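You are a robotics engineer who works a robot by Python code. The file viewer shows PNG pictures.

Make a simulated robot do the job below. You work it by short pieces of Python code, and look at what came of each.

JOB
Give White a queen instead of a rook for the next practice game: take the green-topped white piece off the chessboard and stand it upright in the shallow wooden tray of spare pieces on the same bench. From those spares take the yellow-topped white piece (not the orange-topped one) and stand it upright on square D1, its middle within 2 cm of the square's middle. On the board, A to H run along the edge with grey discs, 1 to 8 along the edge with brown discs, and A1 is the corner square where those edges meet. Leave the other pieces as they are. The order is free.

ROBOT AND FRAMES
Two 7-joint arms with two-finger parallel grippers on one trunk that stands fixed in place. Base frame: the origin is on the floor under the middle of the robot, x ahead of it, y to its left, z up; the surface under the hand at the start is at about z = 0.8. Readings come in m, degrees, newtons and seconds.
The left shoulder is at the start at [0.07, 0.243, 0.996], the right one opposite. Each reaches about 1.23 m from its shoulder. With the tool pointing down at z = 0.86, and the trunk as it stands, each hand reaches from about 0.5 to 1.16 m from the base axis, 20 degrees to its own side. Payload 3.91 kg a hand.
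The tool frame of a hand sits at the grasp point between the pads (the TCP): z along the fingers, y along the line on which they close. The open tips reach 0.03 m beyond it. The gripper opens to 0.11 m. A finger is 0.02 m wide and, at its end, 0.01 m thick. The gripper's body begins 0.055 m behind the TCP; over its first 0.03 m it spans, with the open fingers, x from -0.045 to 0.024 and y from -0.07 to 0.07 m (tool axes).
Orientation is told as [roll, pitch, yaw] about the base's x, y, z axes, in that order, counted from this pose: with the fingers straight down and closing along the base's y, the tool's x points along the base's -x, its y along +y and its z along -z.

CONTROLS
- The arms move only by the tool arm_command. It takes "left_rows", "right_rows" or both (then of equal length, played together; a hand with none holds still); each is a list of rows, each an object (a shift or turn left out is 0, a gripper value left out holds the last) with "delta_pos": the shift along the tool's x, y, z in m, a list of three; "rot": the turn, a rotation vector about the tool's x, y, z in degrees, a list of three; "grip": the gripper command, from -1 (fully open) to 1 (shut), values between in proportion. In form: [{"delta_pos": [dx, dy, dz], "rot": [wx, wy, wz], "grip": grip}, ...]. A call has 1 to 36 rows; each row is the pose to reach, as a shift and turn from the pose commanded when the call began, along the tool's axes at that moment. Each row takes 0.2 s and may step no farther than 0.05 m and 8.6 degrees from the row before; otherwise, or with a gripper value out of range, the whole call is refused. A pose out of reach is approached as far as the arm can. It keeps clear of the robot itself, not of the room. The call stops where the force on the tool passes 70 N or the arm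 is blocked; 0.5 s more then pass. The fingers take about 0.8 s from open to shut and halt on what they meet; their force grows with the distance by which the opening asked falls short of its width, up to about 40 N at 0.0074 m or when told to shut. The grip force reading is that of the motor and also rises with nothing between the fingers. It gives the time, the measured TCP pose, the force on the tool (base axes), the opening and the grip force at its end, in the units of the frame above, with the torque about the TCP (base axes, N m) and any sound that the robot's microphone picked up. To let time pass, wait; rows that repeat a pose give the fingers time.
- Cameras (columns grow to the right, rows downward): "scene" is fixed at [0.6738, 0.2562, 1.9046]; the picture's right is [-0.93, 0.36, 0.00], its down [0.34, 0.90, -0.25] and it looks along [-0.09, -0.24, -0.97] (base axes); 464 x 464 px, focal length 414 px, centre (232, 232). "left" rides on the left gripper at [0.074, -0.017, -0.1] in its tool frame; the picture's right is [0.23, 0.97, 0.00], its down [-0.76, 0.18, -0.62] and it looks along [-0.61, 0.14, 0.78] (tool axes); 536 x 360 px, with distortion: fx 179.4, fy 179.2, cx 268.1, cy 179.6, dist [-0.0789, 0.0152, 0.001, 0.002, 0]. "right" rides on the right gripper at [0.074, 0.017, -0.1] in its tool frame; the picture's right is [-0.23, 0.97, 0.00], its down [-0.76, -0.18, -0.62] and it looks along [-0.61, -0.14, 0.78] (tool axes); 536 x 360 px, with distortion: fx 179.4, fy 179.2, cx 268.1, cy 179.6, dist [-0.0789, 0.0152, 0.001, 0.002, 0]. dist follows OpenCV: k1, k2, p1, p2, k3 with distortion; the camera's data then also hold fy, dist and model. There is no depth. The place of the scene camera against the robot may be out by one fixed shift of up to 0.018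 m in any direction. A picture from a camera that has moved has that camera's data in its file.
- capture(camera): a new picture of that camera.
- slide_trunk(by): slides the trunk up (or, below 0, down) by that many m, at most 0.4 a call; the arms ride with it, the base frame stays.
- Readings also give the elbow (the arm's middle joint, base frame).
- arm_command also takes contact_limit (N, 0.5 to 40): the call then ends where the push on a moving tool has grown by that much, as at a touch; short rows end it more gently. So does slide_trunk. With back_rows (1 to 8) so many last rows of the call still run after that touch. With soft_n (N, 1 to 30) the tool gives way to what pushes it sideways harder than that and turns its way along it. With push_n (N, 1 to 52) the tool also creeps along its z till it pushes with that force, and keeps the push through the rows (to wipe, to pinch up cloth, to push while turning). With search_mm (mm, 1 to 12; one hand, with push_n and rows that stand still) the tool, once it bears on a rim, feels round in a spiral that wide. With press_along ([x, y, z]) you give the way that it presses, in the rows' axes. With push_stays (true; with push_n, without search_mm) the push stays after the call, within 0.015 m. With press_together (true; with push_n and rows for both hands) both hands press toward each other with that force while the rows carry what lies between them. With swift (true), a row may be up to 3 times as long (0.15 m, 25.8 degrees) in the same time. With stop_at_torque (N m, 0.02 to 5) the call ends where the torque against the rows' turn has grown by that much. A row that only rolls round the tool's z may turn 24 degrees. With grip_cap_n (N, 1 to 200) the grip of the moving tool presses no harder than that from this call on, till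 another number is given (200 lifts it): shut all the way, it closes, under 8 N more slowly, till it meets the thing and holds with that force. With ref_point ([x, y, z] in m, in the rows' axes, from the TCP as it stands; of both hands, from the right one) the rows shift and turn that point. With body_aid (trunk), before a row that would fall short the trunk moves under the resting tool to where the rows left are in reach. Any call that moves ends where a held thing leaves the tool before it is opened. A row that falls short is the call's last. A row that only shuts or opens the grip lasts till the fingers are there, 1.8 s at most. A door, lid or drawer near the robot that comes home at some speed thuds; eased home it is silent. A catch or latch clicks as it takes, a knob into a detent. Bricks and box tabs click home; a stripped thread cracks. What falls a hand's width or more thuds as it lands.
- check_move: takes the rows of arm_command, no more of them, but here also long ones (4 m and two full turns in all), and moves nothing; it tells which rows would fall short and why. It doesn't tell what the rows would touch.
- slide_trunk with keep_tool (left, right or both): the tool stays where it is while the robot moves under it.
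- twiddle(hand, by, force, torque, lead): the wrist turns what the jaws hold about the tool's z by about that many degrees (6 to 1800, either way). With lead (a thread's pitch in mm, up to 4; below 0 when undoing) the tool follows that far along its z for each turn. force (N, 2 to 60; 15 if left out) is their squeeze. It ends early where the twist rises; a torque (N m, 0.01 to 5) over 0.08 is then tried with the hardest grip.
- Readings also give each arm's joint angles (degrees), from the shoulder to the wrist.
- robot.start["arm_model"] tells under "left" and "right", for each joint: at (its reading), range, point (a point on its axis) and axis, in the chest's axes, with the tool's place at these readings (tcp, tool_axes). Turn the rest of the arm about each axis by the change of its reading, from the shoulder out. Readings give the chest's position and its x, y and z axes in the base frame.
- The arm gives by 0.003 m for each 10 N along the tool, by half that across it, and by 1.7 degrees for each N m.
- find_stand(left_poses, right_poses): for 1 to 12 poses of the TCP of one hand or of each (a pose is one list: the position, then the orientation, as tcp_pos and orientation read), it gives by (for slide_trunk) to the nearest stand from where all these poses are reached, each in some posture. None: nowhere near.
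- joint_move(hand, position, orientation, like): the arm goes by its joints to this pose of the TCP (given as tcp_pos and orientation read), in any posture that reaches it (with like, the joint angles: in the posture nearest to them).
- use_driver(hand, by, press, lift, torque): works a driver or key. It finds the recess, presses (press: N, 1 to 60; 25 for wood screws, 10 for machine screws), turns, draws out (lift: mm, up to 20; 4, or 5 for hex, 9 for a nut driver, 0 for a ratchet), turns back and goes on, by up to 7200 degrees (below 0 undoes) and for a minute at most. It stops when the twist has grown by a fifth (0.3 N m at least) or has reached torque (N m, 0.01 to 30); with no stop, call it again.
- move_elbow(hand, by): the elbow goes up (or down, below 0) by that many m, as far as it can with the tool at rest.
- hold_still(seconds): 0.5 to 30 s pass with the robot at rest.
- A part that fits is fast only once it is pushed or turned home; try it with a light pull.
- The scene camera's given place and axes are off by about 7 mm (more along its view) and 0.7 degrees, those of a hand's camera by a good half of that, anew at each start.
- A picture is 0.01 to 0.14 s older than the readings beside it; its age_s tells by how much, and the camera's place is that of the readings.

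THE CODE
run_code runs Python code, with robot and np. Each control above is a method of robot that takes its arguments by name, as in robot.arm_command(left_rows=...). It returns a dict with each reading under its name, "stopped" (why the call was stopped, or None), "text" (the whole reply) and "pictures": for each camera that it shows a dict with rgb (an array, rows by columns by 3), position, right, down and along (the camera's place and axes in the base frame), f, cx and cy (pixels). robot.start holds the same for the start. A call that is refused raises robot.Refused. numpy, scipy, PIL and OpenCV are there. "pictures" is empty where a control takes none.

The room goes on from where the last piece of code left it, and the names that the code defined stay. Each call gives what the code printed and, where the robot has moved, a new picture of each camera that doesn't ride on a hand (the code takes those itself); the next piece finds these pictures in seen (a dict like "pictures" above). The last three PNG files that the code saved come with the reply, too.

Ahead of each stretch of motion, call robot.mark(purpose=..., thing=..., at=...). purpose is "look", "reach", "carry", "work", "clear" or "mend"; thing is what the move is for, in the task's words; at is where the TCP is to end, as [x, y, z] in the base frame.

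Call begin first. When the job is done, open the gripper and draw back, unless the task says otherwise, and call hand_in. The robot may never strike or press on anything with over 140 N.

Request:
begin()

```text
The code runs in /workdir/runs/start0.
time_s: 0.0
left_tcp_pos: [0.8232, 0.3338, 1.0907]
left_orientation: [0.0, 0.1, 0.0]
left_force: [0.3, -0.1, 1.0]
left_moment: [0.0, -0.02, 0.0]
left_grip_width: 0.1101
left_grasp_force: 0.0
left_joint angles: [99.0, 47.0, -70.9, 87.7, 95.3, -115.4, 42.9]
left_elbow: [0.457, 0.6141, 1.068]
right_tcp_pos: [0.7431, -0.3016, 1.0688]
right_orientation: [-0.1, 0.0, 0.0]
right_force: [-0.8, -0.3, -0.6]
right_moment: [0.0, -0.03, 0.0]
right_grip_width: 0.11
right_grasp_force: 0.0
right_joint angles: [95.4, 50.8, -67.2, 101.5, 99.0, -115.3, 53.4]
right_elbow: [0.4364, -0.6423, 1.0465]
trunk travel left (down, up): [-0.441, 0.499]
chest position: [0.0089, 0.0014, 0.995]
chest axes: [[0.9999, -0.0002, -0.01], [0.0002, 1.0, 0.0], [0.01, 0.0, 0.9999]]
at 0 s; pictures: scene
```

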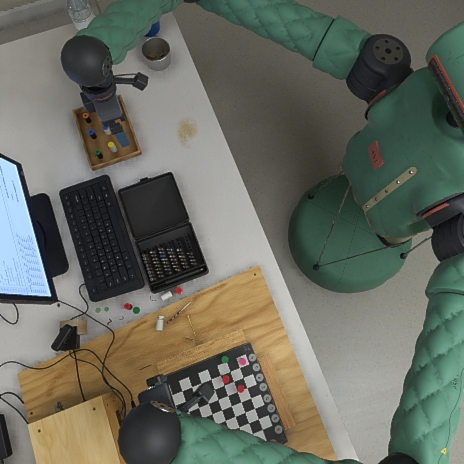

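```python
from PIL import Image
import cv2
print(robot.start.keys())
def save(p,name,s=2,crop=None):
    im=Image.fromarray(p['rgb'])
    if crop: im=im.crop(crop)
    im=im.resize((int(im.width*s),int(im.height*s)),Image.LANCZOS); im.save(name)
S0=robot.capture(camera='scene'); print(S0['text']); 
S0=S0['pictures']['scene']
L0=robot.capture(camera='left')['pictures']['left']
R0=robot.capture(camera='right')['pictures']['right']
for p in (S0,L0,R0): print({k:v for k,v in p.items() if k!='rgb'})
save(S0,'s.png',2.5);save(L0,'l.png',2.5);save(R0,'r.png',2.5)
print(robot.start['arm_model'])
```

```text
dict_keys(['stopped', 'text', 'time_s', 'left_tcp_pos', 'left_orientation', 'left_force', 'left_moment', 'left_grip_width', 'left_grasp_force', 'left_joint angles', 'left_elbow', 'right_tcp_pos', 'right_orientation', 'right_force', 'right_moment', 'right_grip_width', 'right_grasp_force', 'right_joint angles', 'right_elbow', 'trunk travel left (down, up)', 'chest position', 'chest axes', 'pictures', 'arm_model'])
taken
{'position': array([0.6738, 0.2562, 1.9046]), 'right': array([-0.9346,  0.3557,  0.    ]), 'down': array([ 0.344,  0.904, -0.254]), 'along': array([-0.0903, -0.2374, -0.9672]), 'f': 413.7, 'cx': 232.0, 'cy': 232.0, 'age_s': 0.11}
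{'position': array([0.7507, 0.3159, 1.1912]), 'right': array([-2.277e-01,  9.737e-01,  6.000e-04]), 'down': array([0.7621, 0.1777, 0.6227]), 'along': array([ 0.6062,  0.1422, -0.7826]), 'f': 179.4, 'cx': 268.1, 'cy': 179.6, 'fy': 179.2, 'dist': array([-0.0789,  0.0152,  0.001 ,  0.002 ,  0.    ]), 'model': 'radial', 'age_s': 0.022}
{'position': array([ 0.6684, -0.2839,  1.1694]), 'right': array([ 0.2287,  0.9735, -0.001 ]), 'down': array([ 0.7612, -0.1782,  0.6235]), 'along': array([ 0.6067, -0.1434, -0.7819]), 'f': 179.4, 'cx': 268.1, 'cy': 179.6, 'fy': 179.2, 'dist': array([-0.0789,  0.0152,  0.001 ,  0.002 ,  0.    ]), 'model': 'radial', 'age_s': 0.049}
{'left': {'at': [99.02, 46.96, -70.95, 87.71, 95.29, -115.4, 42.91], 'range': [[-66.0, 170.0], [-23.0, 147.0], [-147.0, 147.0], [2.0, 144.0], [-164.0, 164.0], [-115.0, 115.0], [-172.0, 172.0]], 'point': [[0.06, 0.1559, 0.0013], [0.06, 0.2425, 0.0013], [0.1692, 0.3611, 0.0198], [0.4472, 0.6138, 0.0791], [0.5756, 0.5436, 0.1531], [0.7973, 0.3347, 0.3029], [0.7984, 0.3347, 0.2479]], 'axis': [[0.0, -1.0, 0.0], [-0.1666, 0.0, 0.986], [-0.673, -0.7308, -0.1137], [0.3927, -0.2228, -0.8923], [-0.6532, 0.6154, -0.4412], [-0.6809, -0.7323, -0.0134], [-0.0191, -0.0005, 0.9998]], 'slides': [False, False, False, False, False, False, False], 'tcp': [0.801, 0.3348, 0.1129], 'tool_axes': [[-0.9998, 0.0002, -0.0191], [0.0002, 1.0, 0.0005], [0.0191, 0.0005, -0.9998]]}, 'right': {'at': [95.4, 50.81, -67.18, 101.54, 99.0, -115.34, 53.36], 'range': [[-66.0, 170.0], [-23.0, 147.0], [-147.0, 147.0], [2.0, 144.0], [-164.0, 164.0], [-115.0, 115.0], [-172.0, 172.0]], 'point': [[0.06, -0.1558, 0.0014], [0.06, -0.2425, 0.0014], [0.162, -0.3682, 0.012], [0.4247, -0.64, 0.054], [0.5374, -0.548, 0.1297], [0.7176, -0.3017, 0.2783], [0.7187, -0.3017,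 0.2233]], 'axis': [[0.0, -1.0, 0.0], [0.1041, 0.0, -0.9946], [0.6284, -0.7751, 0.0658], [-0.395, -0.2451, 0.8854], [0.5309, 0.7256, 0.4377], [0.8023, -0.5967, 0.016], [0.0194, -0.0008, -0.9998]], 'slides': [False, False, False, False, False, False, False], 'tcp': [0.7213, -0.3018, 0.0884], 'tool_axes': [[-0.9998, -0.0001, -0.0194], [-0.0001, 1.0, -0.0009], [0.0194, -0.0008, -0.9998]]}}
at 0 s; pictures: s.png, l.png, r.png
```

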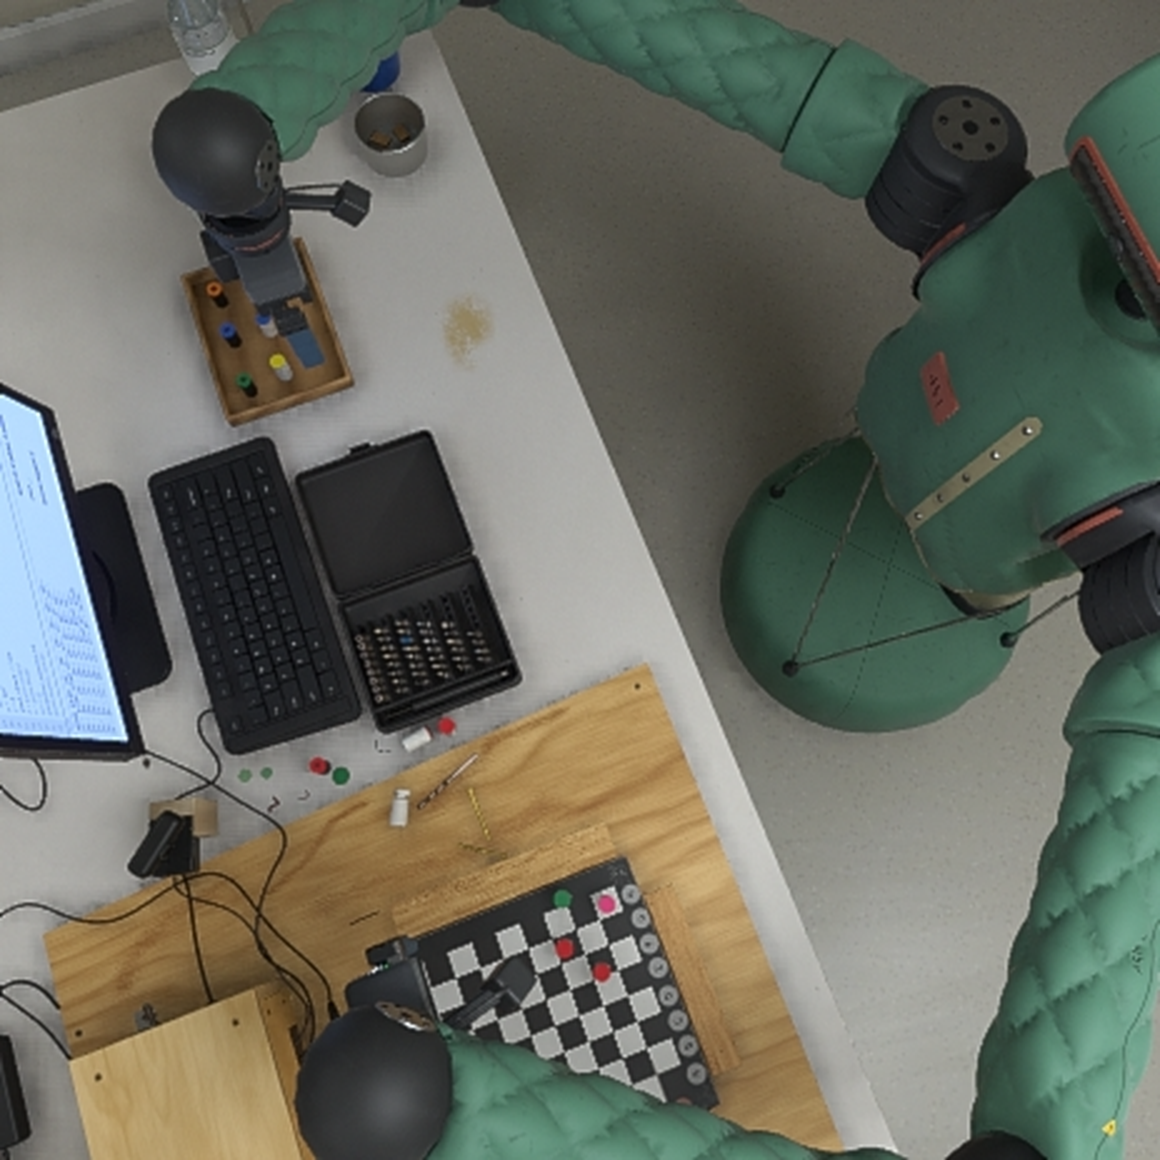

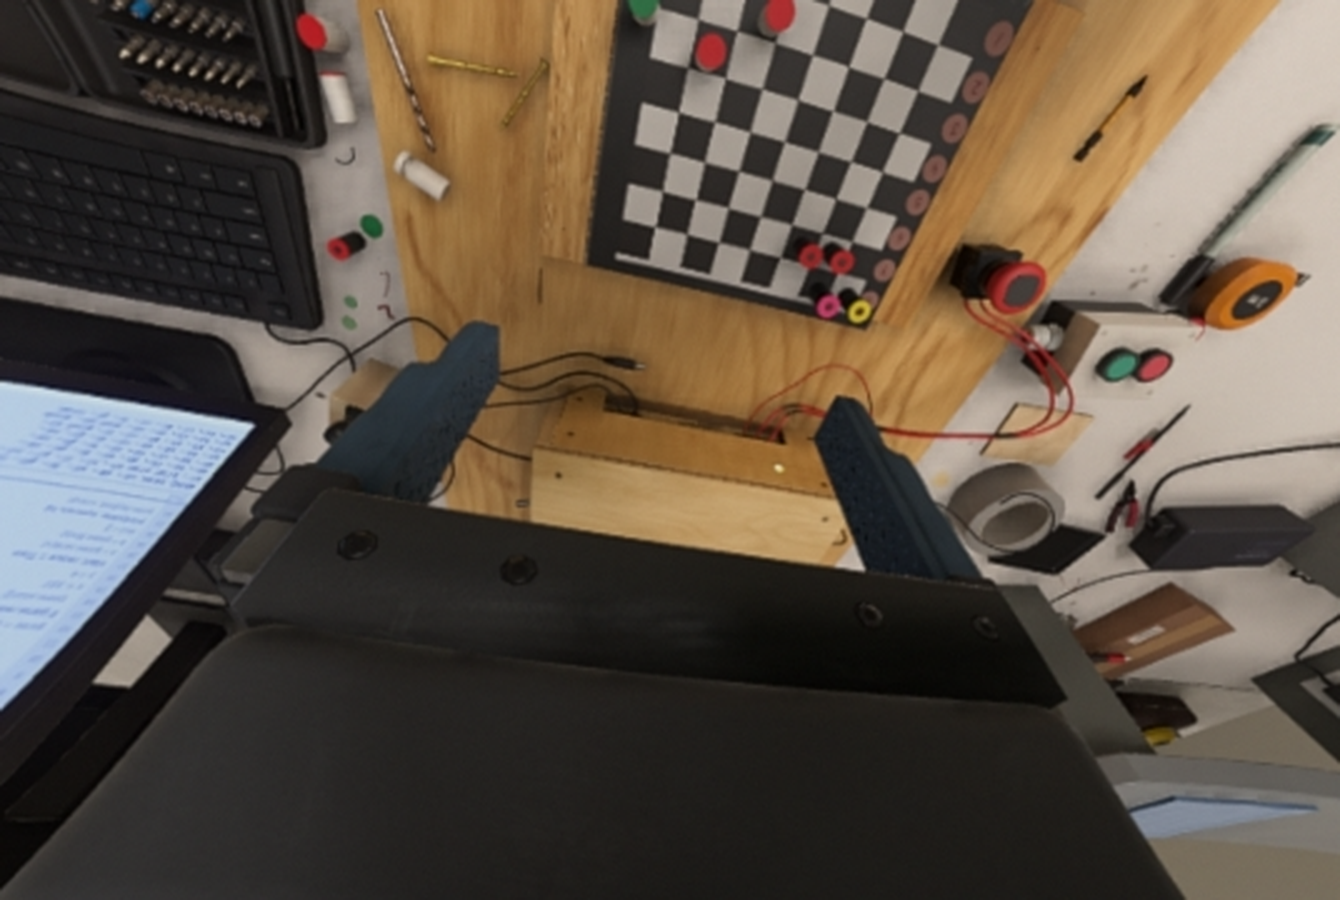

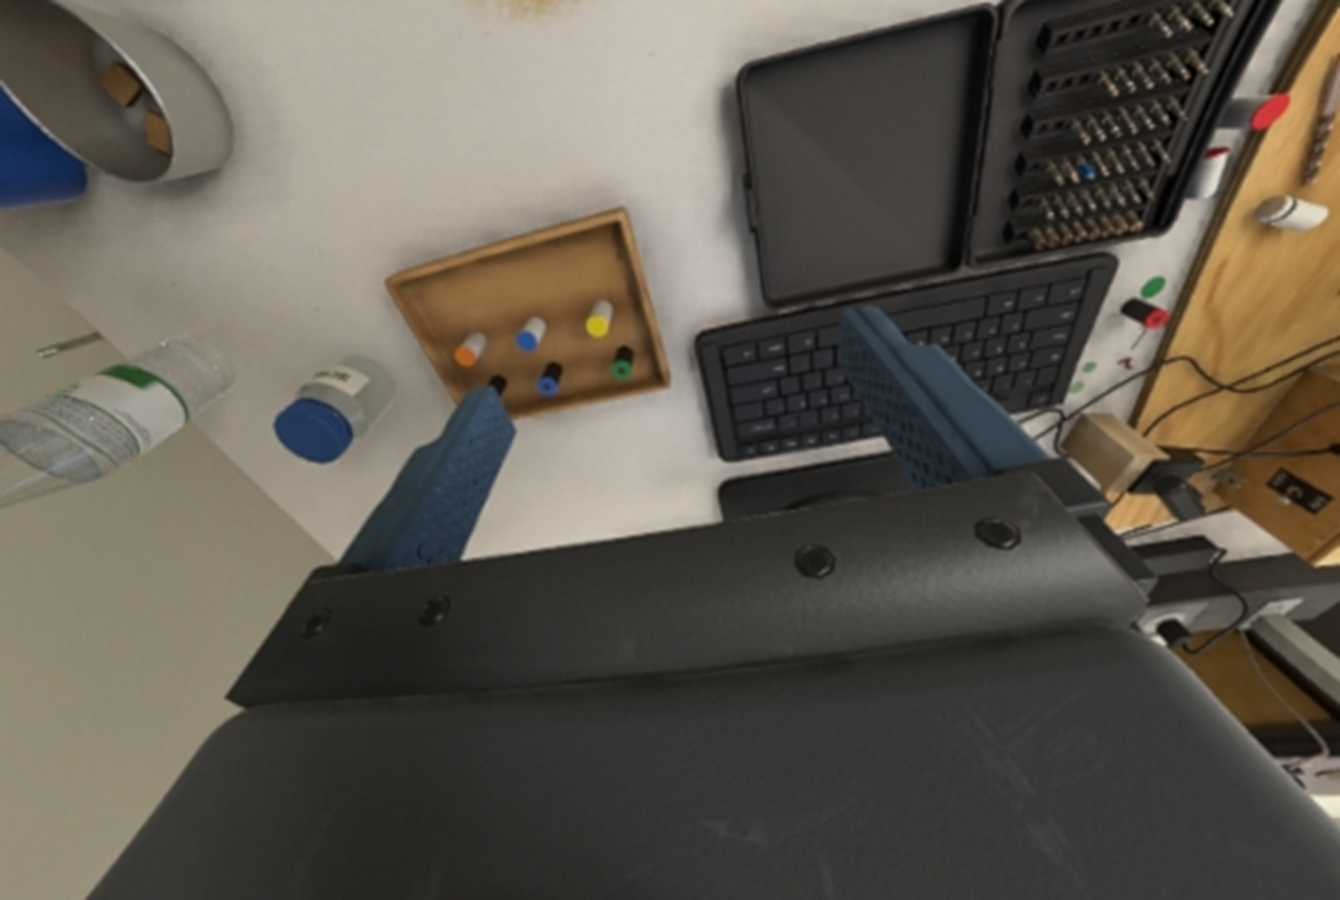

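```python
def cap(cam,n=6):
    ps=[robot.capture(camera=cam)['pictures'][cam] for _ in range(n)]
    p=dict(ps[-1]); p['rgb']=np.mean([q['rgb'].astype(float) for q in ps],0).round().astype(np.uint8); return p
S0=cap('scene');L0=cap('left');R0=cap('right')
save(S0,'s.png',8,(160,325,300,464))
save(L0,'l.png',6,(220,0,430,140))
save(R0,'r.png',8,(145,70,285,180))
```

```text
at 0 s; pictures: s.png, l.png, r.png
```

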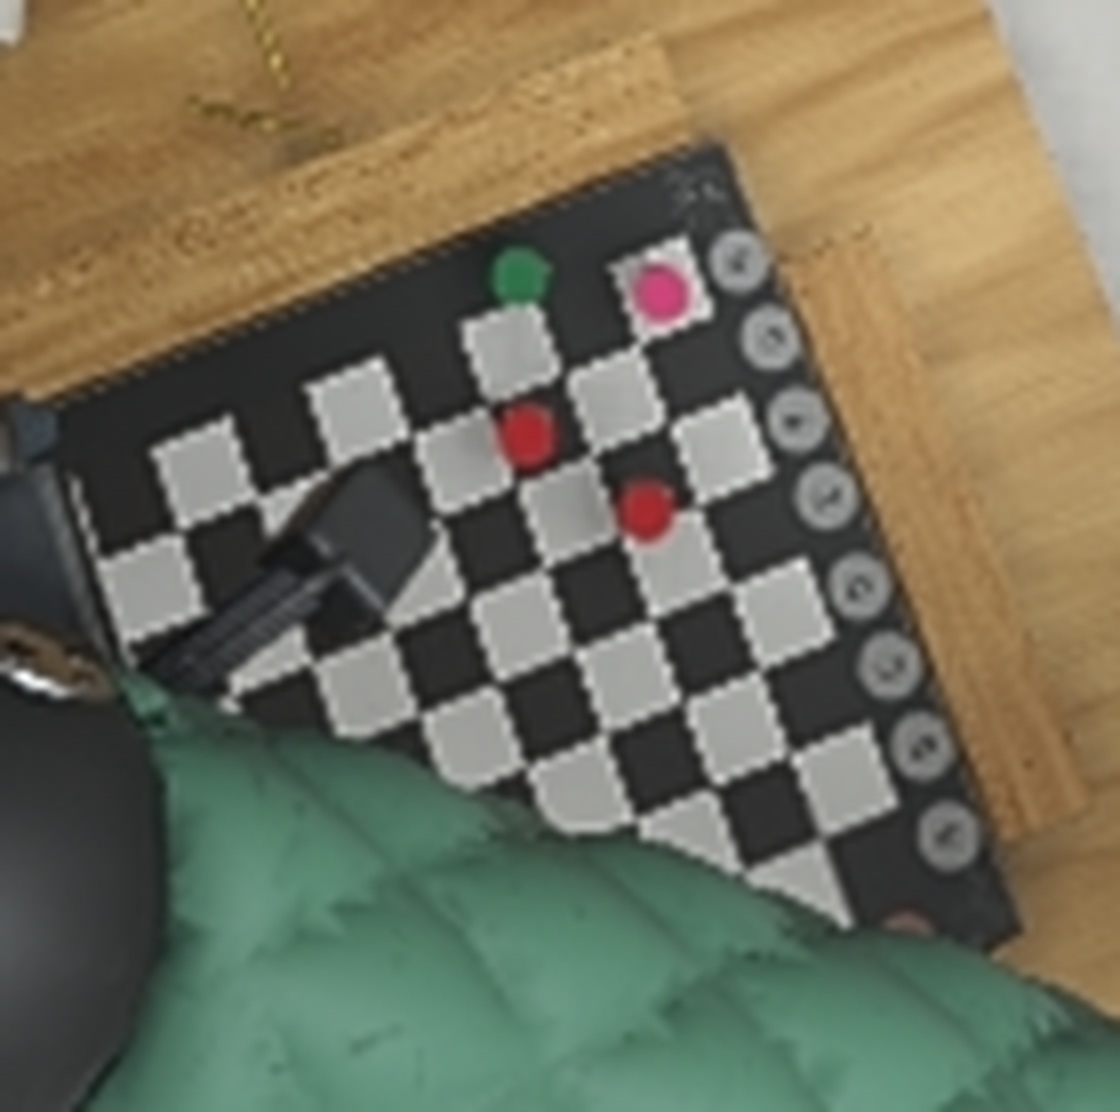

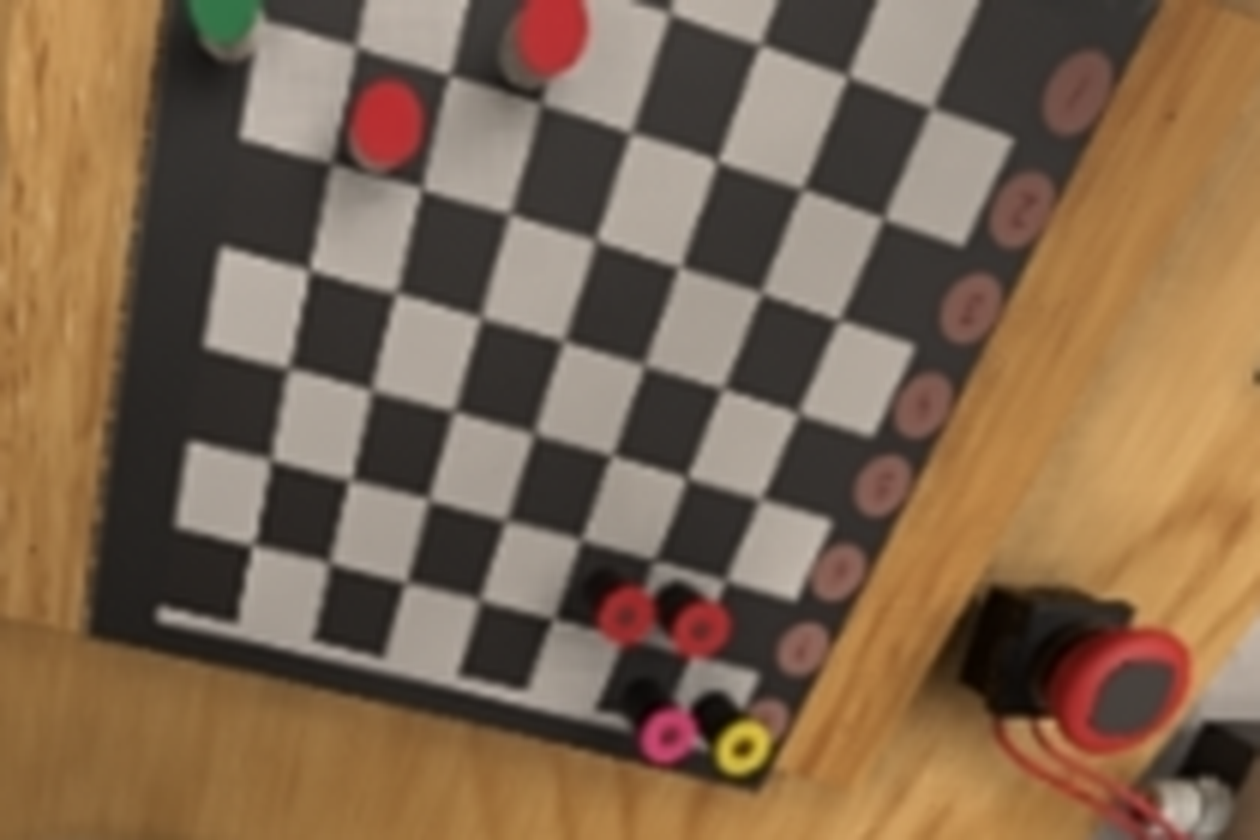

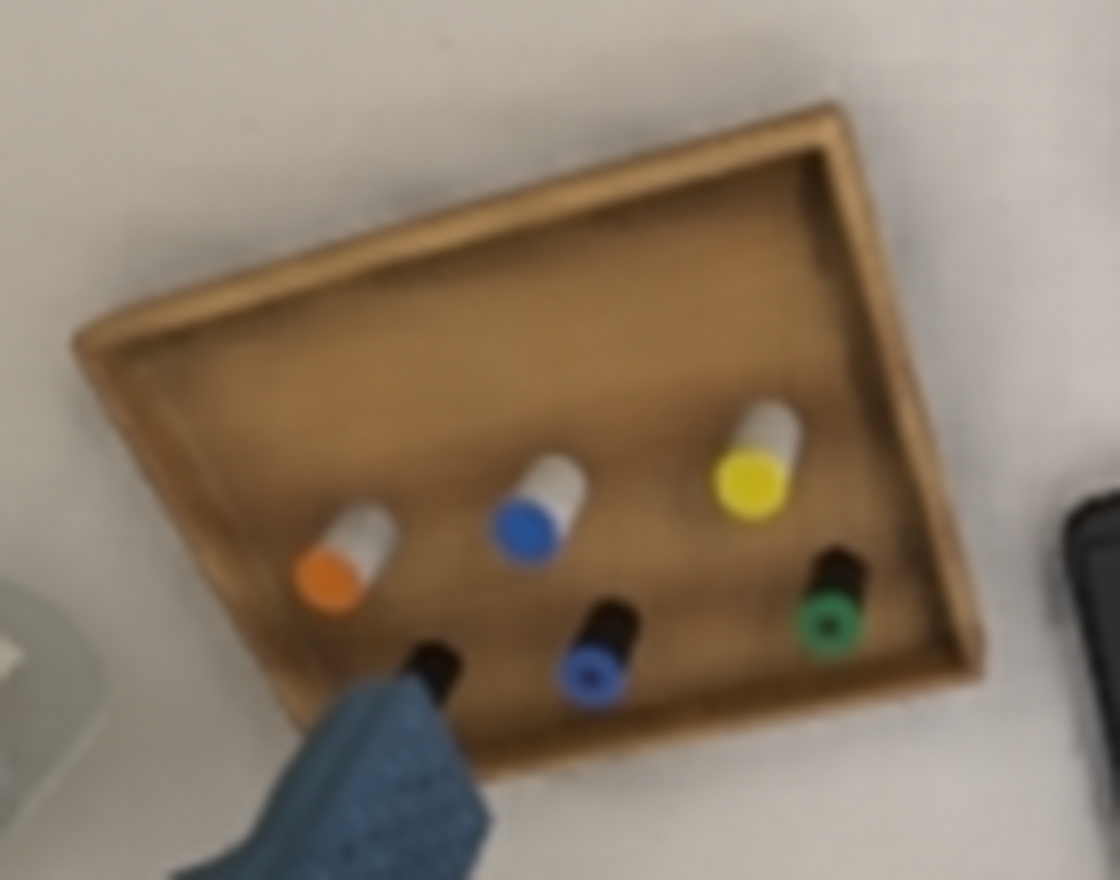

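```python
from scipy.optimize import least_squares
from scipy.spatial.transform import Rotation as Rot
np.set_printoptions(precision=4,suppress=True)
def KD(p): return np.array([[p['f'],0,p['cx']],[0,p.get('fy',p['f']),p['cy']],[0,0,1.]]), np.array(p.get('dist',np.zeros(5)),float)
def RM(p): return np.array([p['right'],p['down'],p['along']]).T
# continuous pixel coords: pixel i covers [i,i+1]
def ray(p,uv):
    K,D=KD(p); n=cv2.undistortPointsIter(np.array([[uv]],float),K,D,None,None,(3,100,1e-10))[0,0]
    d=RM(p)@np.array([n[0],n[1],1]); return np.array(p['position']),d/np.linalg.norm(d)
def proj(p,X):
    K,D=KD(p); X=np.atleast_2d(X); c=(X-p['position'])@RM(p)
    return cv2.projectPoints(c.astype(float),np.zeros(3),np.zeros(3),K,D)[0][:,0]
def onz(p,uv,z):
    o,d=ray(p,uv); return o+d*(z-o[2])/d[2]
def tri(*obs):
    A=np.zeros((3,3));b=np.zeros(3);rs=[ray(p,uv) for p,uv in obs]
    for o,d in rs:
        M=np.eye(3)-np.outer(d,d);A+=M;b+=M@o
    X=np.linalg.solve(A,b); return X,[round(float(np.linalg.norm(np.cross(X-o,d))),4) for o,d in rs]
zs=lambda u,v:(160+u/8,325+v/8); zl=lambda u,v:(220+u/6,v/6); zr=lambda u,v:(145+u/8,70+v/8)
def sub(p,uv,w=3):
    g=cv2.cvtColor(p['rgb'],cv2.COLOR_RGB2GRAY)
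    c=cv2.cornerSubPix(g,np.array([[np.array(uv)-.5]],np.float32),(w,w),(-1,-1),(3,50,1e-4)); return c[0,0]+.5
sc={(7,1):zs(642,345),(4,1):zs(733,590),(3,1):zs(763,670),(2,1):zs(793,755),(1,1):zs(826,838),(6,1):zs(670,425),(4,2):zs(655,620),(3,2):zs(685,702),(2,2):zs(716,786),(4,3):zs(577,652),(3,3):zs(607,735),(5,3):zs(548,570),(5,4):zs(470,600),(4,4):zs(499,683),(3,4):zs(527,767),(4,5):zs(420,716),(7,4):zs(412,435)}
lc={(1,1):zl(933,108),(1,2):zl(886,220),(2,1):zl(850,78),(3,1):zl(762,46),(2,2):zl(805,191),(3,2):zl(719,163),(4,2):zl(633,133),(4,3):zl(598,241),(5,3):zl(511,214),(6,3):zl(422,187),(7,4):zl(310,270),(6,4):zl(396,294),(5,4):zl(481,318),(4,4):zl(565,342),(3,4):zl(644,365),(2,4):zl(724,390),(1,4):zl(799,413),(7,6):zl(270,461),(6,6):zl(352,481),(5,6):zl(429,500),(4,6):zl(505,521),(1,5):zl(759,499),(6,7):zl(331,563),(5,7):zl(406,582)}
sc={k:sub(S0,v) for k,v in sc.items()}; lc={k:sub(L0,v,4) for k,v in lc.items()}
def G(q,f,r):
    x,y,z,a,s=q; return np.array([x+s*(r*np.cos(a)+f*np.sin(a)),y+s*(r*np.sin(a)-f*np.cos(a)),z])
def res(q): return np.concatenate([(proj(S0,G(q,*k))[0]-v) for k,v in sc.items()]+[(proj(L0,G(q,*k))[0]-v) for k,v in lc.items()])
r=least_squares(res,[.6,.5,.83,0,.03]);print(r.x,np.std(r.fun));qb=r.x
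print(r.fun.reshape(-1,2).round(1).tolist())
for k in sc:
    if k in lc: print(k,tri((S0,sc[k]),(L0,lc[k])))
print('red1',tri((S0,zs(526,436)),(L0,zl(387,122))))
print('red2',tri((S0,zs(646,511)),(L0,zl(553,30))))
print('green',tri((S0,zs(519,275)),(L0,zl(225,0))))
print('D1',G(qb,3.5,.5))
save(S0,'s.png',10,(65,85,155,180))
save(S0,'s2.png',8,(95,265,215,345))
```

```text
[0.652  0.497  0.8299 0.0001 0.0249] 0.7252347183953022
[[0.6, -0.8], [0.3, -1.1], [0.2, -1.3], [0.4, -1.5], [0.1, -1.4], [0.6, -1.0], [0.5, -1.3], [0.3, -1.3], [0.3, -1.6], [0.7, -1.3], [0.4, -1.3], [0.6, -1.2], [0.7, -1.3], [0.7, -1.3], [0.7, -1.5], [0.6, -1.3], [0.5, -0.9], [0.5, 1.0], [0.4, 0.8], [0.4, 0.9], [0.4, 0.9], [0.3, 0.8], [0.5, 0.6], [0.6, 0.6], [0.6, 0.6], [0.6, 0.5], [0.6, 0.5], [0.6, 0.2], [0.5, 0.3], [0.5, 0.3], [0.4, 0.5], [0.3, 0.5], [0.3, 0.6], [0.3, 0.6], [0.2, 0.2], [0.3, 0.2], [0.3, 0.4], [0.3, 0.3], [0.3, 0.7], [0.4, 0.3], [0.2, 0.2]]
(3, 1) (array([0.6773, 0.4228, 0.8311]), [0.0022, 0.0022])
(2, 1) (array([0.6775, 0.4481, 0.8298]), [0.0024, 0.0024])
(1, 1) (array([0.6767, 0.4741, 0.826 ]), [0.0023, 0.0023])
(4, 2) (array([0.7029, 0.3973, 0.8343]), [0.0022, 0.0022])
(3, 2) (array([0.7022, 0.4236, 0.8277]), [0.0021, 0.0021])
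(2, 2) (array([0.7021, 0.4492, 0.8263]), [0.0024, 0.0024])
(4, 3) (array([0.7276, 0.3973, 0.8335]), [0.0023, 0.0023])
(5, 3) (array([0.7276, 0.3716, 0.8414]), [0.002, 0.002])
(5, 4) (array([0.7523, 0.372 , 0.8393]), [0.002, 0.002])
(4, 4) (array([0.7527, 0.3989, 0.8258]), [0.0022, 0.0022])
(3, 4) (array([0.7528, 0.4249, 0.8223]), [0.0022, 0.0022])
(7, 4) (array([0.751 , 0.3216, 0.8671]), [0.0005, 0.0005])
red1 (array([0.7191, 0.3323, 0.8776]), [0.0011, 0.0011])
red2 (array([0.6934, 0.3649, 0.867 ]), [0.0015, 0.0015])
green (array([0.7053, 0.2906, 0.8687]), [0.0001, 0.0001])
D1 [0.6644 0.4099 0.8299]
at 0 s; pictures: s.png, s2.png
```

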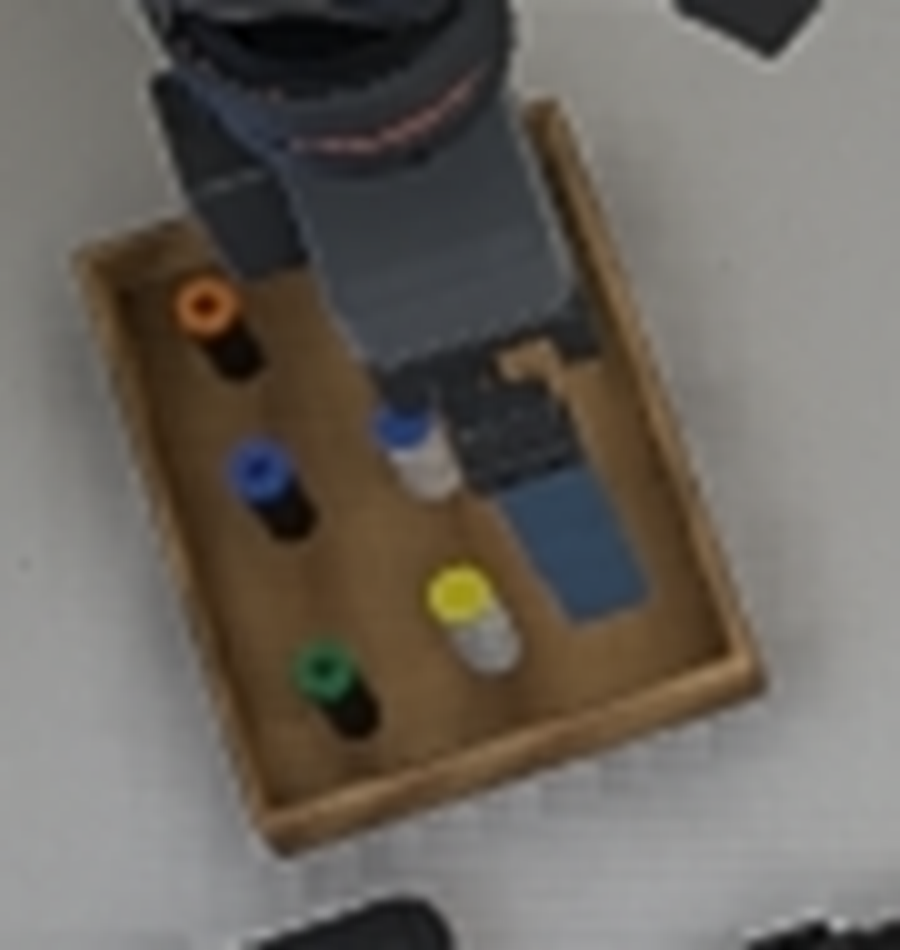

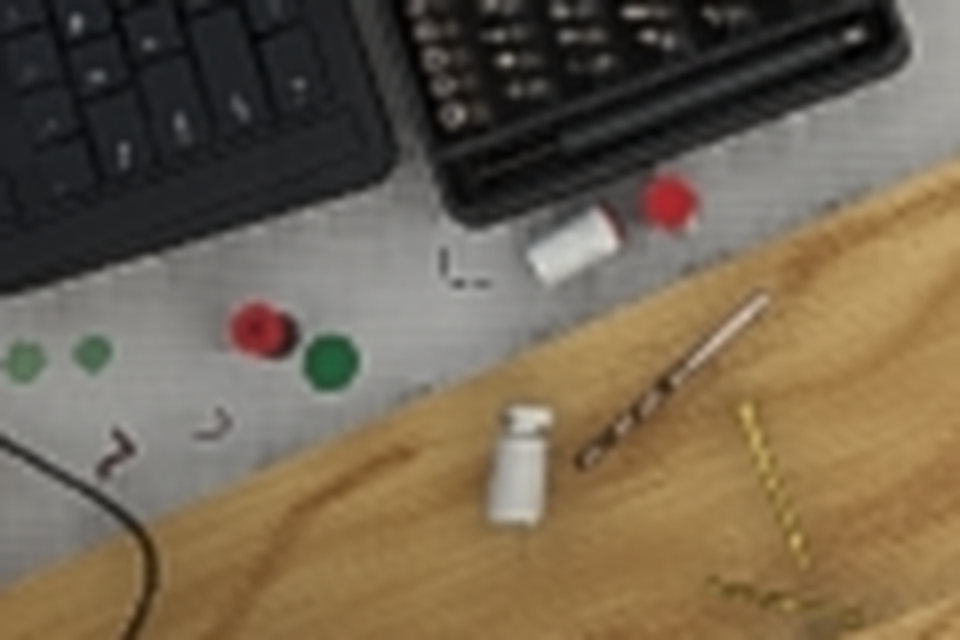

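```python
zt=lambda u,v:(65+u/10,85+v/10); z2=lambda u,v:(95+u/8,265+v/8); zf=lambda u,v:(u/2.5,v/2.5)
T={'yel':((460,595),(751,484)),'bluW':((402,427),(525,531)),'bluB':((260,470),(592,677)),'grnB':((325,669),(829,625)),
 'c_nl':((762,668),(840,100)),'c_fl':((272,842),(985,678)),'c_nr':((548,95),(72,340)),
 'yelbase':((495,648),(771,430)),'grnBbase':((357,715),(839,574)),'bluWbase':((434,474),(556,483))}
for k,(a,b) in T.items(): print(k,tri((S0,zt(*a)),(R0,zr(*b))))
C={'redB':(z2(256,329),zf(339,250),zf(1157,319)),'gdisc':(z2(332,363),zf(372,226),zf(1153,287)),'redW':(z2(669,202),zf(312,32),zf(1271,111)),'g1':(z2(93,354),zf(351,303),zf(1090,368)),'g2':(z2(24,362),zf(349,322),zf(1077,387))}
for k,(a,b,c) in C.items(): print(k,tri((S0,a),(L0,b),(R0,c)),tri((L0,b),(R0,c)))
print(robot.find_stand(left_poses=[[.705,.29,.875,0,0,0],[.705,.29,.98,0,0,0],[.664,.41,.875,0,0,0],[.76,-.3,.85,0,0,0],[.76,-.3,.98,0,0,0]]))
print(robot.find_stand(left_poses=[[.705,.29,.875,0,0,-45],[.705,.29,.98,0,0,-45],[.664,.41,.875,0,0,-45],[.76,-.3,.85,0,0,-45],[.76,-.3,.98,0,0,-45]]))
```

```text
yel (array([ 0.8048, -0.3808,  0.81  ]), [0.0016, 0.0016])
bluW (array([ 0.809 , -0.4533,  0.7892]), [0.0002, 0.0002])
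bluB (array([ 0.8503, -0.445 ,  0.8058]), [0.001, 0.001])
grnB (array([ 0.8483, -0.3718,  0.8119]), [0.0006, 0.0006])
c_nl (array([ 0.7263, -0.333 ,  0.7993]), [0.0056, 0.0056])
c_fl (array([ 0.8808, -0.3337,  0.7994]), [0.0011, 0.0011])
c_nr (array([ 0.7418, -0.6259,  0.6805]), [0.0021, 0.0021])
yelbase (array([ 0.8033, -0.3789,  0.7779]), [0.0022, 0.0022])
grnBbase (array([ 0.8482, -0.3716,  0.7812]), [0.0009, 0.0009])
bluWbase (array([ 0.8069, -0.4497,  0.764 ]), [0.0008, 0.0008])
redB (array([0.8915, 0.0809, 0.8318]), [0.0032, 0.0012, 0.0041]) (array([0.8896, 0.0808, 0.832 ]), [0.0025, 0.0025])
gdisc (array([0.8769, 0.0949, 0.8036]), [0.0036, 0.0017, 0.0044]) (array([0.8748, 0.0943, 0.8041]), [0.0027, 0.0027])
redW (array([0.7537, 0.0889, 0.8326]), [0.0043, 0.0023, 0.0062]) (array([0.7515, 0.0882, 0.8326]), [0.0041, 0.0041])
g1 (array([0.9502, 0.0647, 0.8036]), [0.0026, 0.0013, 0.0032]) (array([0.9485, 0.0644, 0.8041]), [0.002, 0.002])
g2 (array([0.9713, 0.0589, 0.8029]), [0.0035, 0.0015, 0.0033]) (array([0.9689, 0.0585, 0.8036]), [0.0017, 0.0017])
{'stopped': None, 'text': 'by: 0.2', 'by': 0.2, 'pictures': {}}
{'stopped': None, 'text': 'by: 0.2', 'by': 0.2, 'pictures': {}}
at 0 s; pictures: scene
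```

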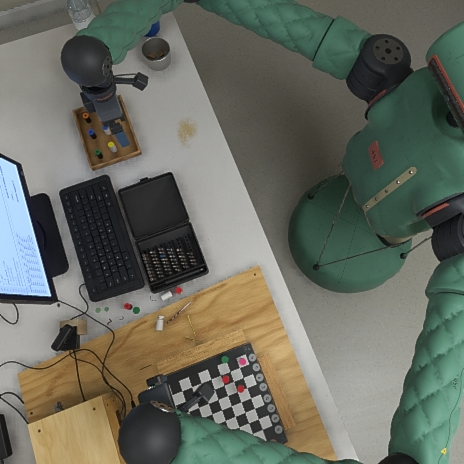

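```python
for k,(a,b) in T.items():
    z=.806 if 'base' in k else (.82 if k.startswith('c_') else .84)
    print(k,onz(S0,zt(*a),z),onz(R0,zr(*b),z))
for pose in [[.705,.29,.875,0,0,0],[.705,.29,.98,0,0,0],[.664,.41,.875,0,0,0],[.76,-.35,.85,0,0,0],[.76,-.35,.93,0,0,0],[.76,-.35,.98,0,0,0],[.8,-.37,.85,0,0,0],[.8,-.37,.93,0,0,0],[.74,0,.95,0,0,0],[.8,-.37,.85,0,0,-45],[.8,-.37,.85,0,0,-90]]:
    print(pose,robot.find_stand(left_poses=[pose])['text'],robot.find_stand(right_poses=[pose])['text'])
```

```text
yel [ 0.8023 -0.3646  0.84  ] [ 0.7921 -0.3717  0.84  ]
bluW [ 0.8028 -0.4208  0.84  ] [ 0.7903 -0.4308  0.84  ]
bluB [ 0.8443 -0.4221  0.84  ] [ 0.8338 -0.4307  0.84  ]
grnB [ 0.8442 -0.3562  0.84  ] [ 0.8337 -0.3645  0.84  ]
c_nl [ 0.7307 -0.3236  0.82  ] [ 0.7178 -0.329   0.82  ]
c_fl [ 0.8762 -0.3217  0.82  ] [ 0.8699 -0.3316  0.82  ]
c_nr [ 0.7338 -0.5231  0.82  ] [ 0.7212 -0.5301  0.82  ]
yelbase [ 0.8018 -0.3646  0.806 ] [ 0.7919 -0.3709  0.806 ]
grnBbase [ 0.8451 -0.3585  0.806 ] [ 0.836  -0.3654  0.806 ]
bluWbase [ 0.8025 -0.4244  0.806 ] [ 0.792  -0.4319  0.806 ]
[0.705, 0.29, 0.875, 0, 0, 0] by: 0.0 by: 0.0
[0.705, 0.29, 0.98, 0, 0, 0] by: 0.0 by: 0.1
[0.664, 0.41, 0.875, 0, 0, 0] by: 0.0 by: 0.0
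[0.76, -0.35, 0.85, 0, 0, 0] by: 0.1 by: 0.0
[0.76, -0.35, 0.93, 0, 0, 0] by: 0.2 by: 0.0
[0.76, -0.35, 0.98, 0, 0, 0] by: 0.2 by: 0.0
[0.8, -0.37, 0.85, 0, 0, 0] by: 0.1 by: 0.0
[0.8, -0.37, 0.93, 0, 0, 0] by: 0.2 by: 0.0
[0.74, 0, 0.95, 0, 0, 0] by: 0.0 by: 0.0
[0.8, -0.37, 0.85, 0, 0, -45] by: 0.1 by: 0.0
[0.8, -0.37, 0.85, 0, 0, -90] by: 0.1 by: 0.0
at 0 s; pictures: scene
```

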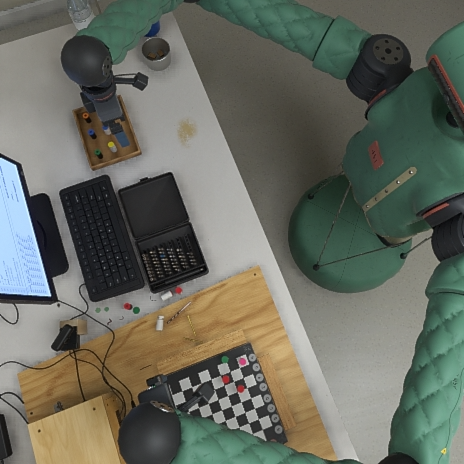

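```python
R0m=np.diag([-1.,1,-1])
def Rof(o): return Rot.from_euler('xyz',o,degrees=True).as_matrix()@R0m
last=robot.start
def cur(): return np.array(last['left_tcp_pos'],float),Rof(last['left_orientation'])
gw=lambda w: 1-2*w/0.11
def rows_of(poses,p0=None,R0_=None):
    if p0 is None: p0,R0_=cur()
    out=[]
    for p,R,g in poses:
        r={'delta_pos':(R0_.T@(np.array(p)-p0)).tolist(),'rot':Rot.from_matrix(R0_.T@R).as_rotvec(degrees=True).tolist()}
        if g is not None: r['grip']=float(g)
        out.append(r)
    return out
def path(pts,ori,n,g0=None,g1=None,rad=0.04,turn=(0,1)):
    p0,Ra=cur(); P=[p0]+[np.array(p,float) for p in pts]; D=[P[0]]
    for i in range(1,len(P)-1):
        a,b,c=P[i-1:i+2]; la,lc_=np.linalg.norm(a-b),np.linalg.norm(c-b)
        s=b+(a-b)*min(rad/la,.5); e=b+(c-b)*min(rad/lc_,.5)
        D+=[(1-t)**2*s+2*t*(1-t)*b+t*t*e for t in np.linspace(0,1,20)]
    D.append(P[-1]);D=np.array(D);L=np.r_[0,np.cumsum(np.linalg.norm(np.diff(D,axis=0),axis=1))]
    t=(np.arange(n)+.5)/n; v=np.sin(np.clip(np.minimum(t,1-t)/.3,0,1)*np.pi/2); u=np.cumsum(v)/v.sum()
    rv=Rot.from_matrix(Ra.T@Rof(ori)).as_rotvec(); out=[]
    for s in u:
        p=np.array([np.interp(s*L[-1],L,D[:,k]) for k in range(3)]); w=np.clip((s-turn[0])/(turn[1]-turn[0]),0,1)
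        out.append((p,Ra@Rot.from_rotvec(rv*w).as_matrix(),None if g1 is None else g0+(g1-g0)*s))
    return out
def show(r):
    print({k:r.get(k) for k in ['stopped','time_s','left_tcp_pos','left_orientation','left_force','left_grip_width','left_grasp_force','left_joint angles','left_elbow','right_tcp_pos','chest position']})
    for l in r['text'].split('\n'):
        if not l.startswith(('left_','right_','chest','trunk travel','time_s')): print('>>',l)
def go(poses,**k):
    global last
    last=robot.arm_command(left_rows=rows_of(poses),**k); show(last); return last
P=[[.705,.29,.865,0,0,20],[.705,.29,1.0,0,0,20],[.664,.41,.865,0,0,0],[.755,-.40,.84,0,0,0],[.755,-.40,.95,0,0,0],[.795,-.37,.84,0,0,0],[.795,-.37,.95,0,0,0],[.795,-.37,.95,0,0,20],[.73,-.1,.96,0,0,10]]
for h in (.15,.2,.25,.3):
    print(h,robot.find_stand(left_poses=[[p[0],p[1],p[2]-h]+p[3:] for p in P])['text'])
```

```text
0.15 by: 0.0
0.2 by: 0.0
0.25 by: -0.1
0.3 by: -0.1
at 0 s; pictures: scene
```

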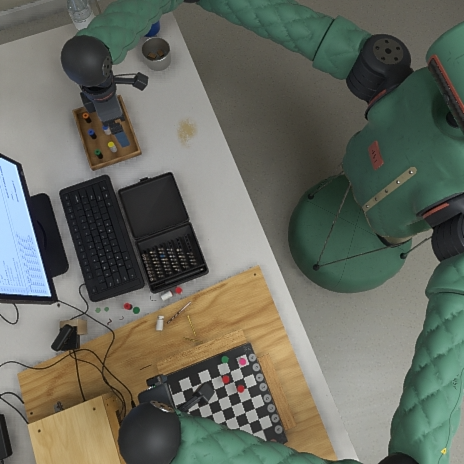

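```python
for p in P: print(p,robot.find_stand(left_poses=[[p[0],p[1],p[2]-.25]+p[3:]])['text'])
rp=np.array(last['right_tcp_pos']);rR=Rof(last['right_orientation'])
seq=[[.705,.29,.95,20],[.705,.29,.865,20],[.705,.29,.96,20],[.755,-.40,.95,0],[.755,-.40,.84,0],[.755,-.40,.90,0],[.795,-.37,.90,0],[.795,-.37,.84,0],[.795,-.37,.95,0],[.664,.41,.96,0],[.664,.41,.865,0]]
lr=rows_of([(s[:3],Rof([0,0,s[3]]),None) for s in seq])
for tgt in ([.60,-.62,1.07],[.55,-.55,1.05]):
    rr=rows_of([(rp,rR,None)]*2+[(tgt,rR,None)]*(len(seq)-2),rp,rR)
    print(robot.check_move(left_rows=lr,right_rows=rr)['text'])
print(robot.check_move(left_rows=lr)['text'])
save(S0,'s.png',5,(20,0,240,110))
```

```text
[0.705, 0.29, 0.865, 0, 0, 20] by: 0.0
[0.705, 0.29, 1.0, 0, 0, 20] by: 0.0
[0.664, 0.41, 0.865, 0, 0, 0] by: 0.0
[0.755, -0.4, 0.84, 0, 0, 0] by: -0.1
[0.755, -0.4, 0.95, 0, 0, 0] by: 0.0
[0.795, -0.37, 0.84, 0, 0, 0] by: -0.1
[0.795, -0.37, 0.95, 0, 0, 0] by: 0.0
[0.795, -0.37, 0.95, 0, 0, 20] by: 0.0
[0.73, -0.1, 0.96, 0, 0, 10] by: 0.0
every row is in reach
every row is in reach
left hand would fall short: row 4, 5, 6, 7, 8, 9, 10 (row 4: the arm would meet the other arm; short by 0.211 m and 6.0 degrees; another posture of the arm reaches the last pose; with body_aid the robot looks for a place from which the rows are in reach)
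at 0 s; pictures: scene, s.png
```

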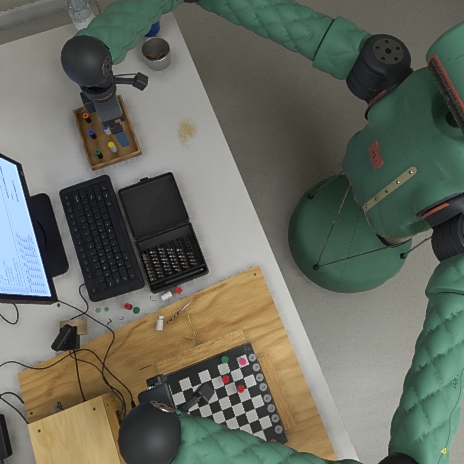

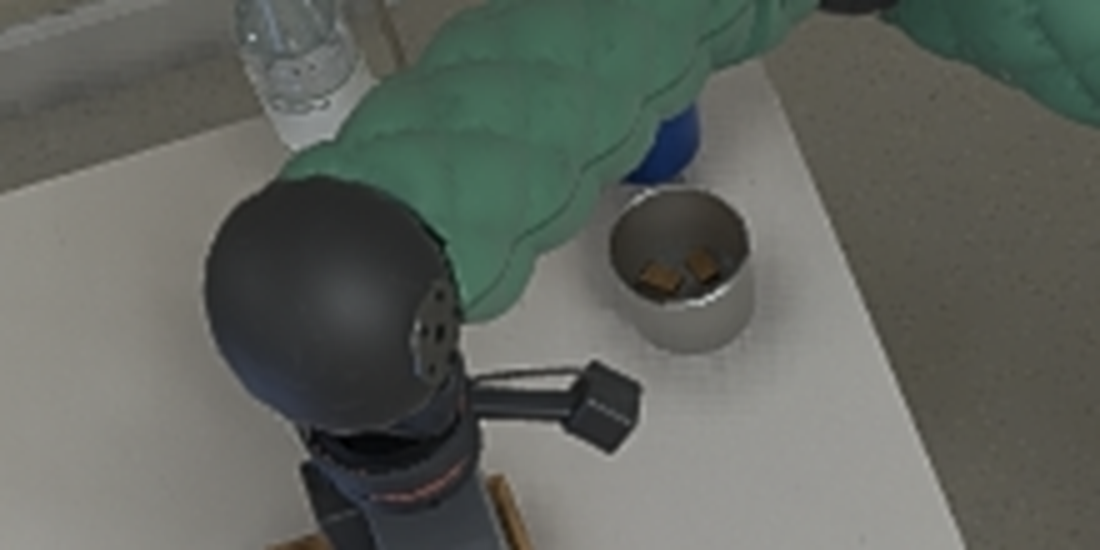

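```python
print('blue',onz(S0,(152,28),.8),'cup',onz(S0,(158,60),.8),'wall',onz(S0,(0,28),0))
rt=np.array([.52,-.50,1.06])
rr=rows_of([(rt,rR,None)]*len(seq),rp,rR)
c=robot.check_move(left_rows=lr,right_rows=rr)['text'];print(c)
n=11
lp=path([[.705,.291,.99],[.705,.291,.93]],[0,0,20],n,-1,gw(.04),rad=.05,turn=(0,.9))
t=(np.arange(n)+.5)/n; v=np.sin(np.clip(np.minimum(t,1-t)/.3,0,1)*np.pi/2); u=np.cumsum(v)/v.sum()
rr=rows_of([(rp+(rt-rp)*s,rR,None) for s in u],rp,rR)
if c.startswith('every'):
    robot.mark(purpose='reach',thing='green-topped white piece',at=[.705,.291,.93])
    go(lp,right_rows=rr); print(last['right_elbow'])
    L1=cap('left');R1=cap('right');st1=last
    save(L1,'l.png',2.5);save(R1,'r.png',2.5)
```

```text
blue [ 0.5699 -0.7303  0.8   ] cup [ 0.589  -0.6116  0.8   ] wall [ 1.2714 -1.7405  0.    ]
every row is in reach
{'stopped': None, 'time_s': 3.7, 'left_tcp_pos': [0.7052, 0.2916, 0.9318], 'left_orientation': [0.1, 0.0, 20.1], 'left_force': [-0.4, -0.1, -0.1], 'left_grip_width': 0.0391, 'left_grasp_force': 0.1, 'left_joint angles': [101.0, 57.6, -88.9, 112.3, 99.1, -97.0, 75.3], 'left_elbow': [0.3841, 0.6818, 1.0566], 'right_tcp_pos': [0.5183, -0.5001, 1.0615], 'chest position': [0.0067, -0.0003, 0.9946]}
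>> left joints allow a turn about the tool's z of: [240.0, -100.0]
>> right joints allow a turn about the tool's z of: [130.0, -210.0]
[0.1562, -0.7766, 1.0352]
at 4 s; pictures: scene, l.png, r.png
```

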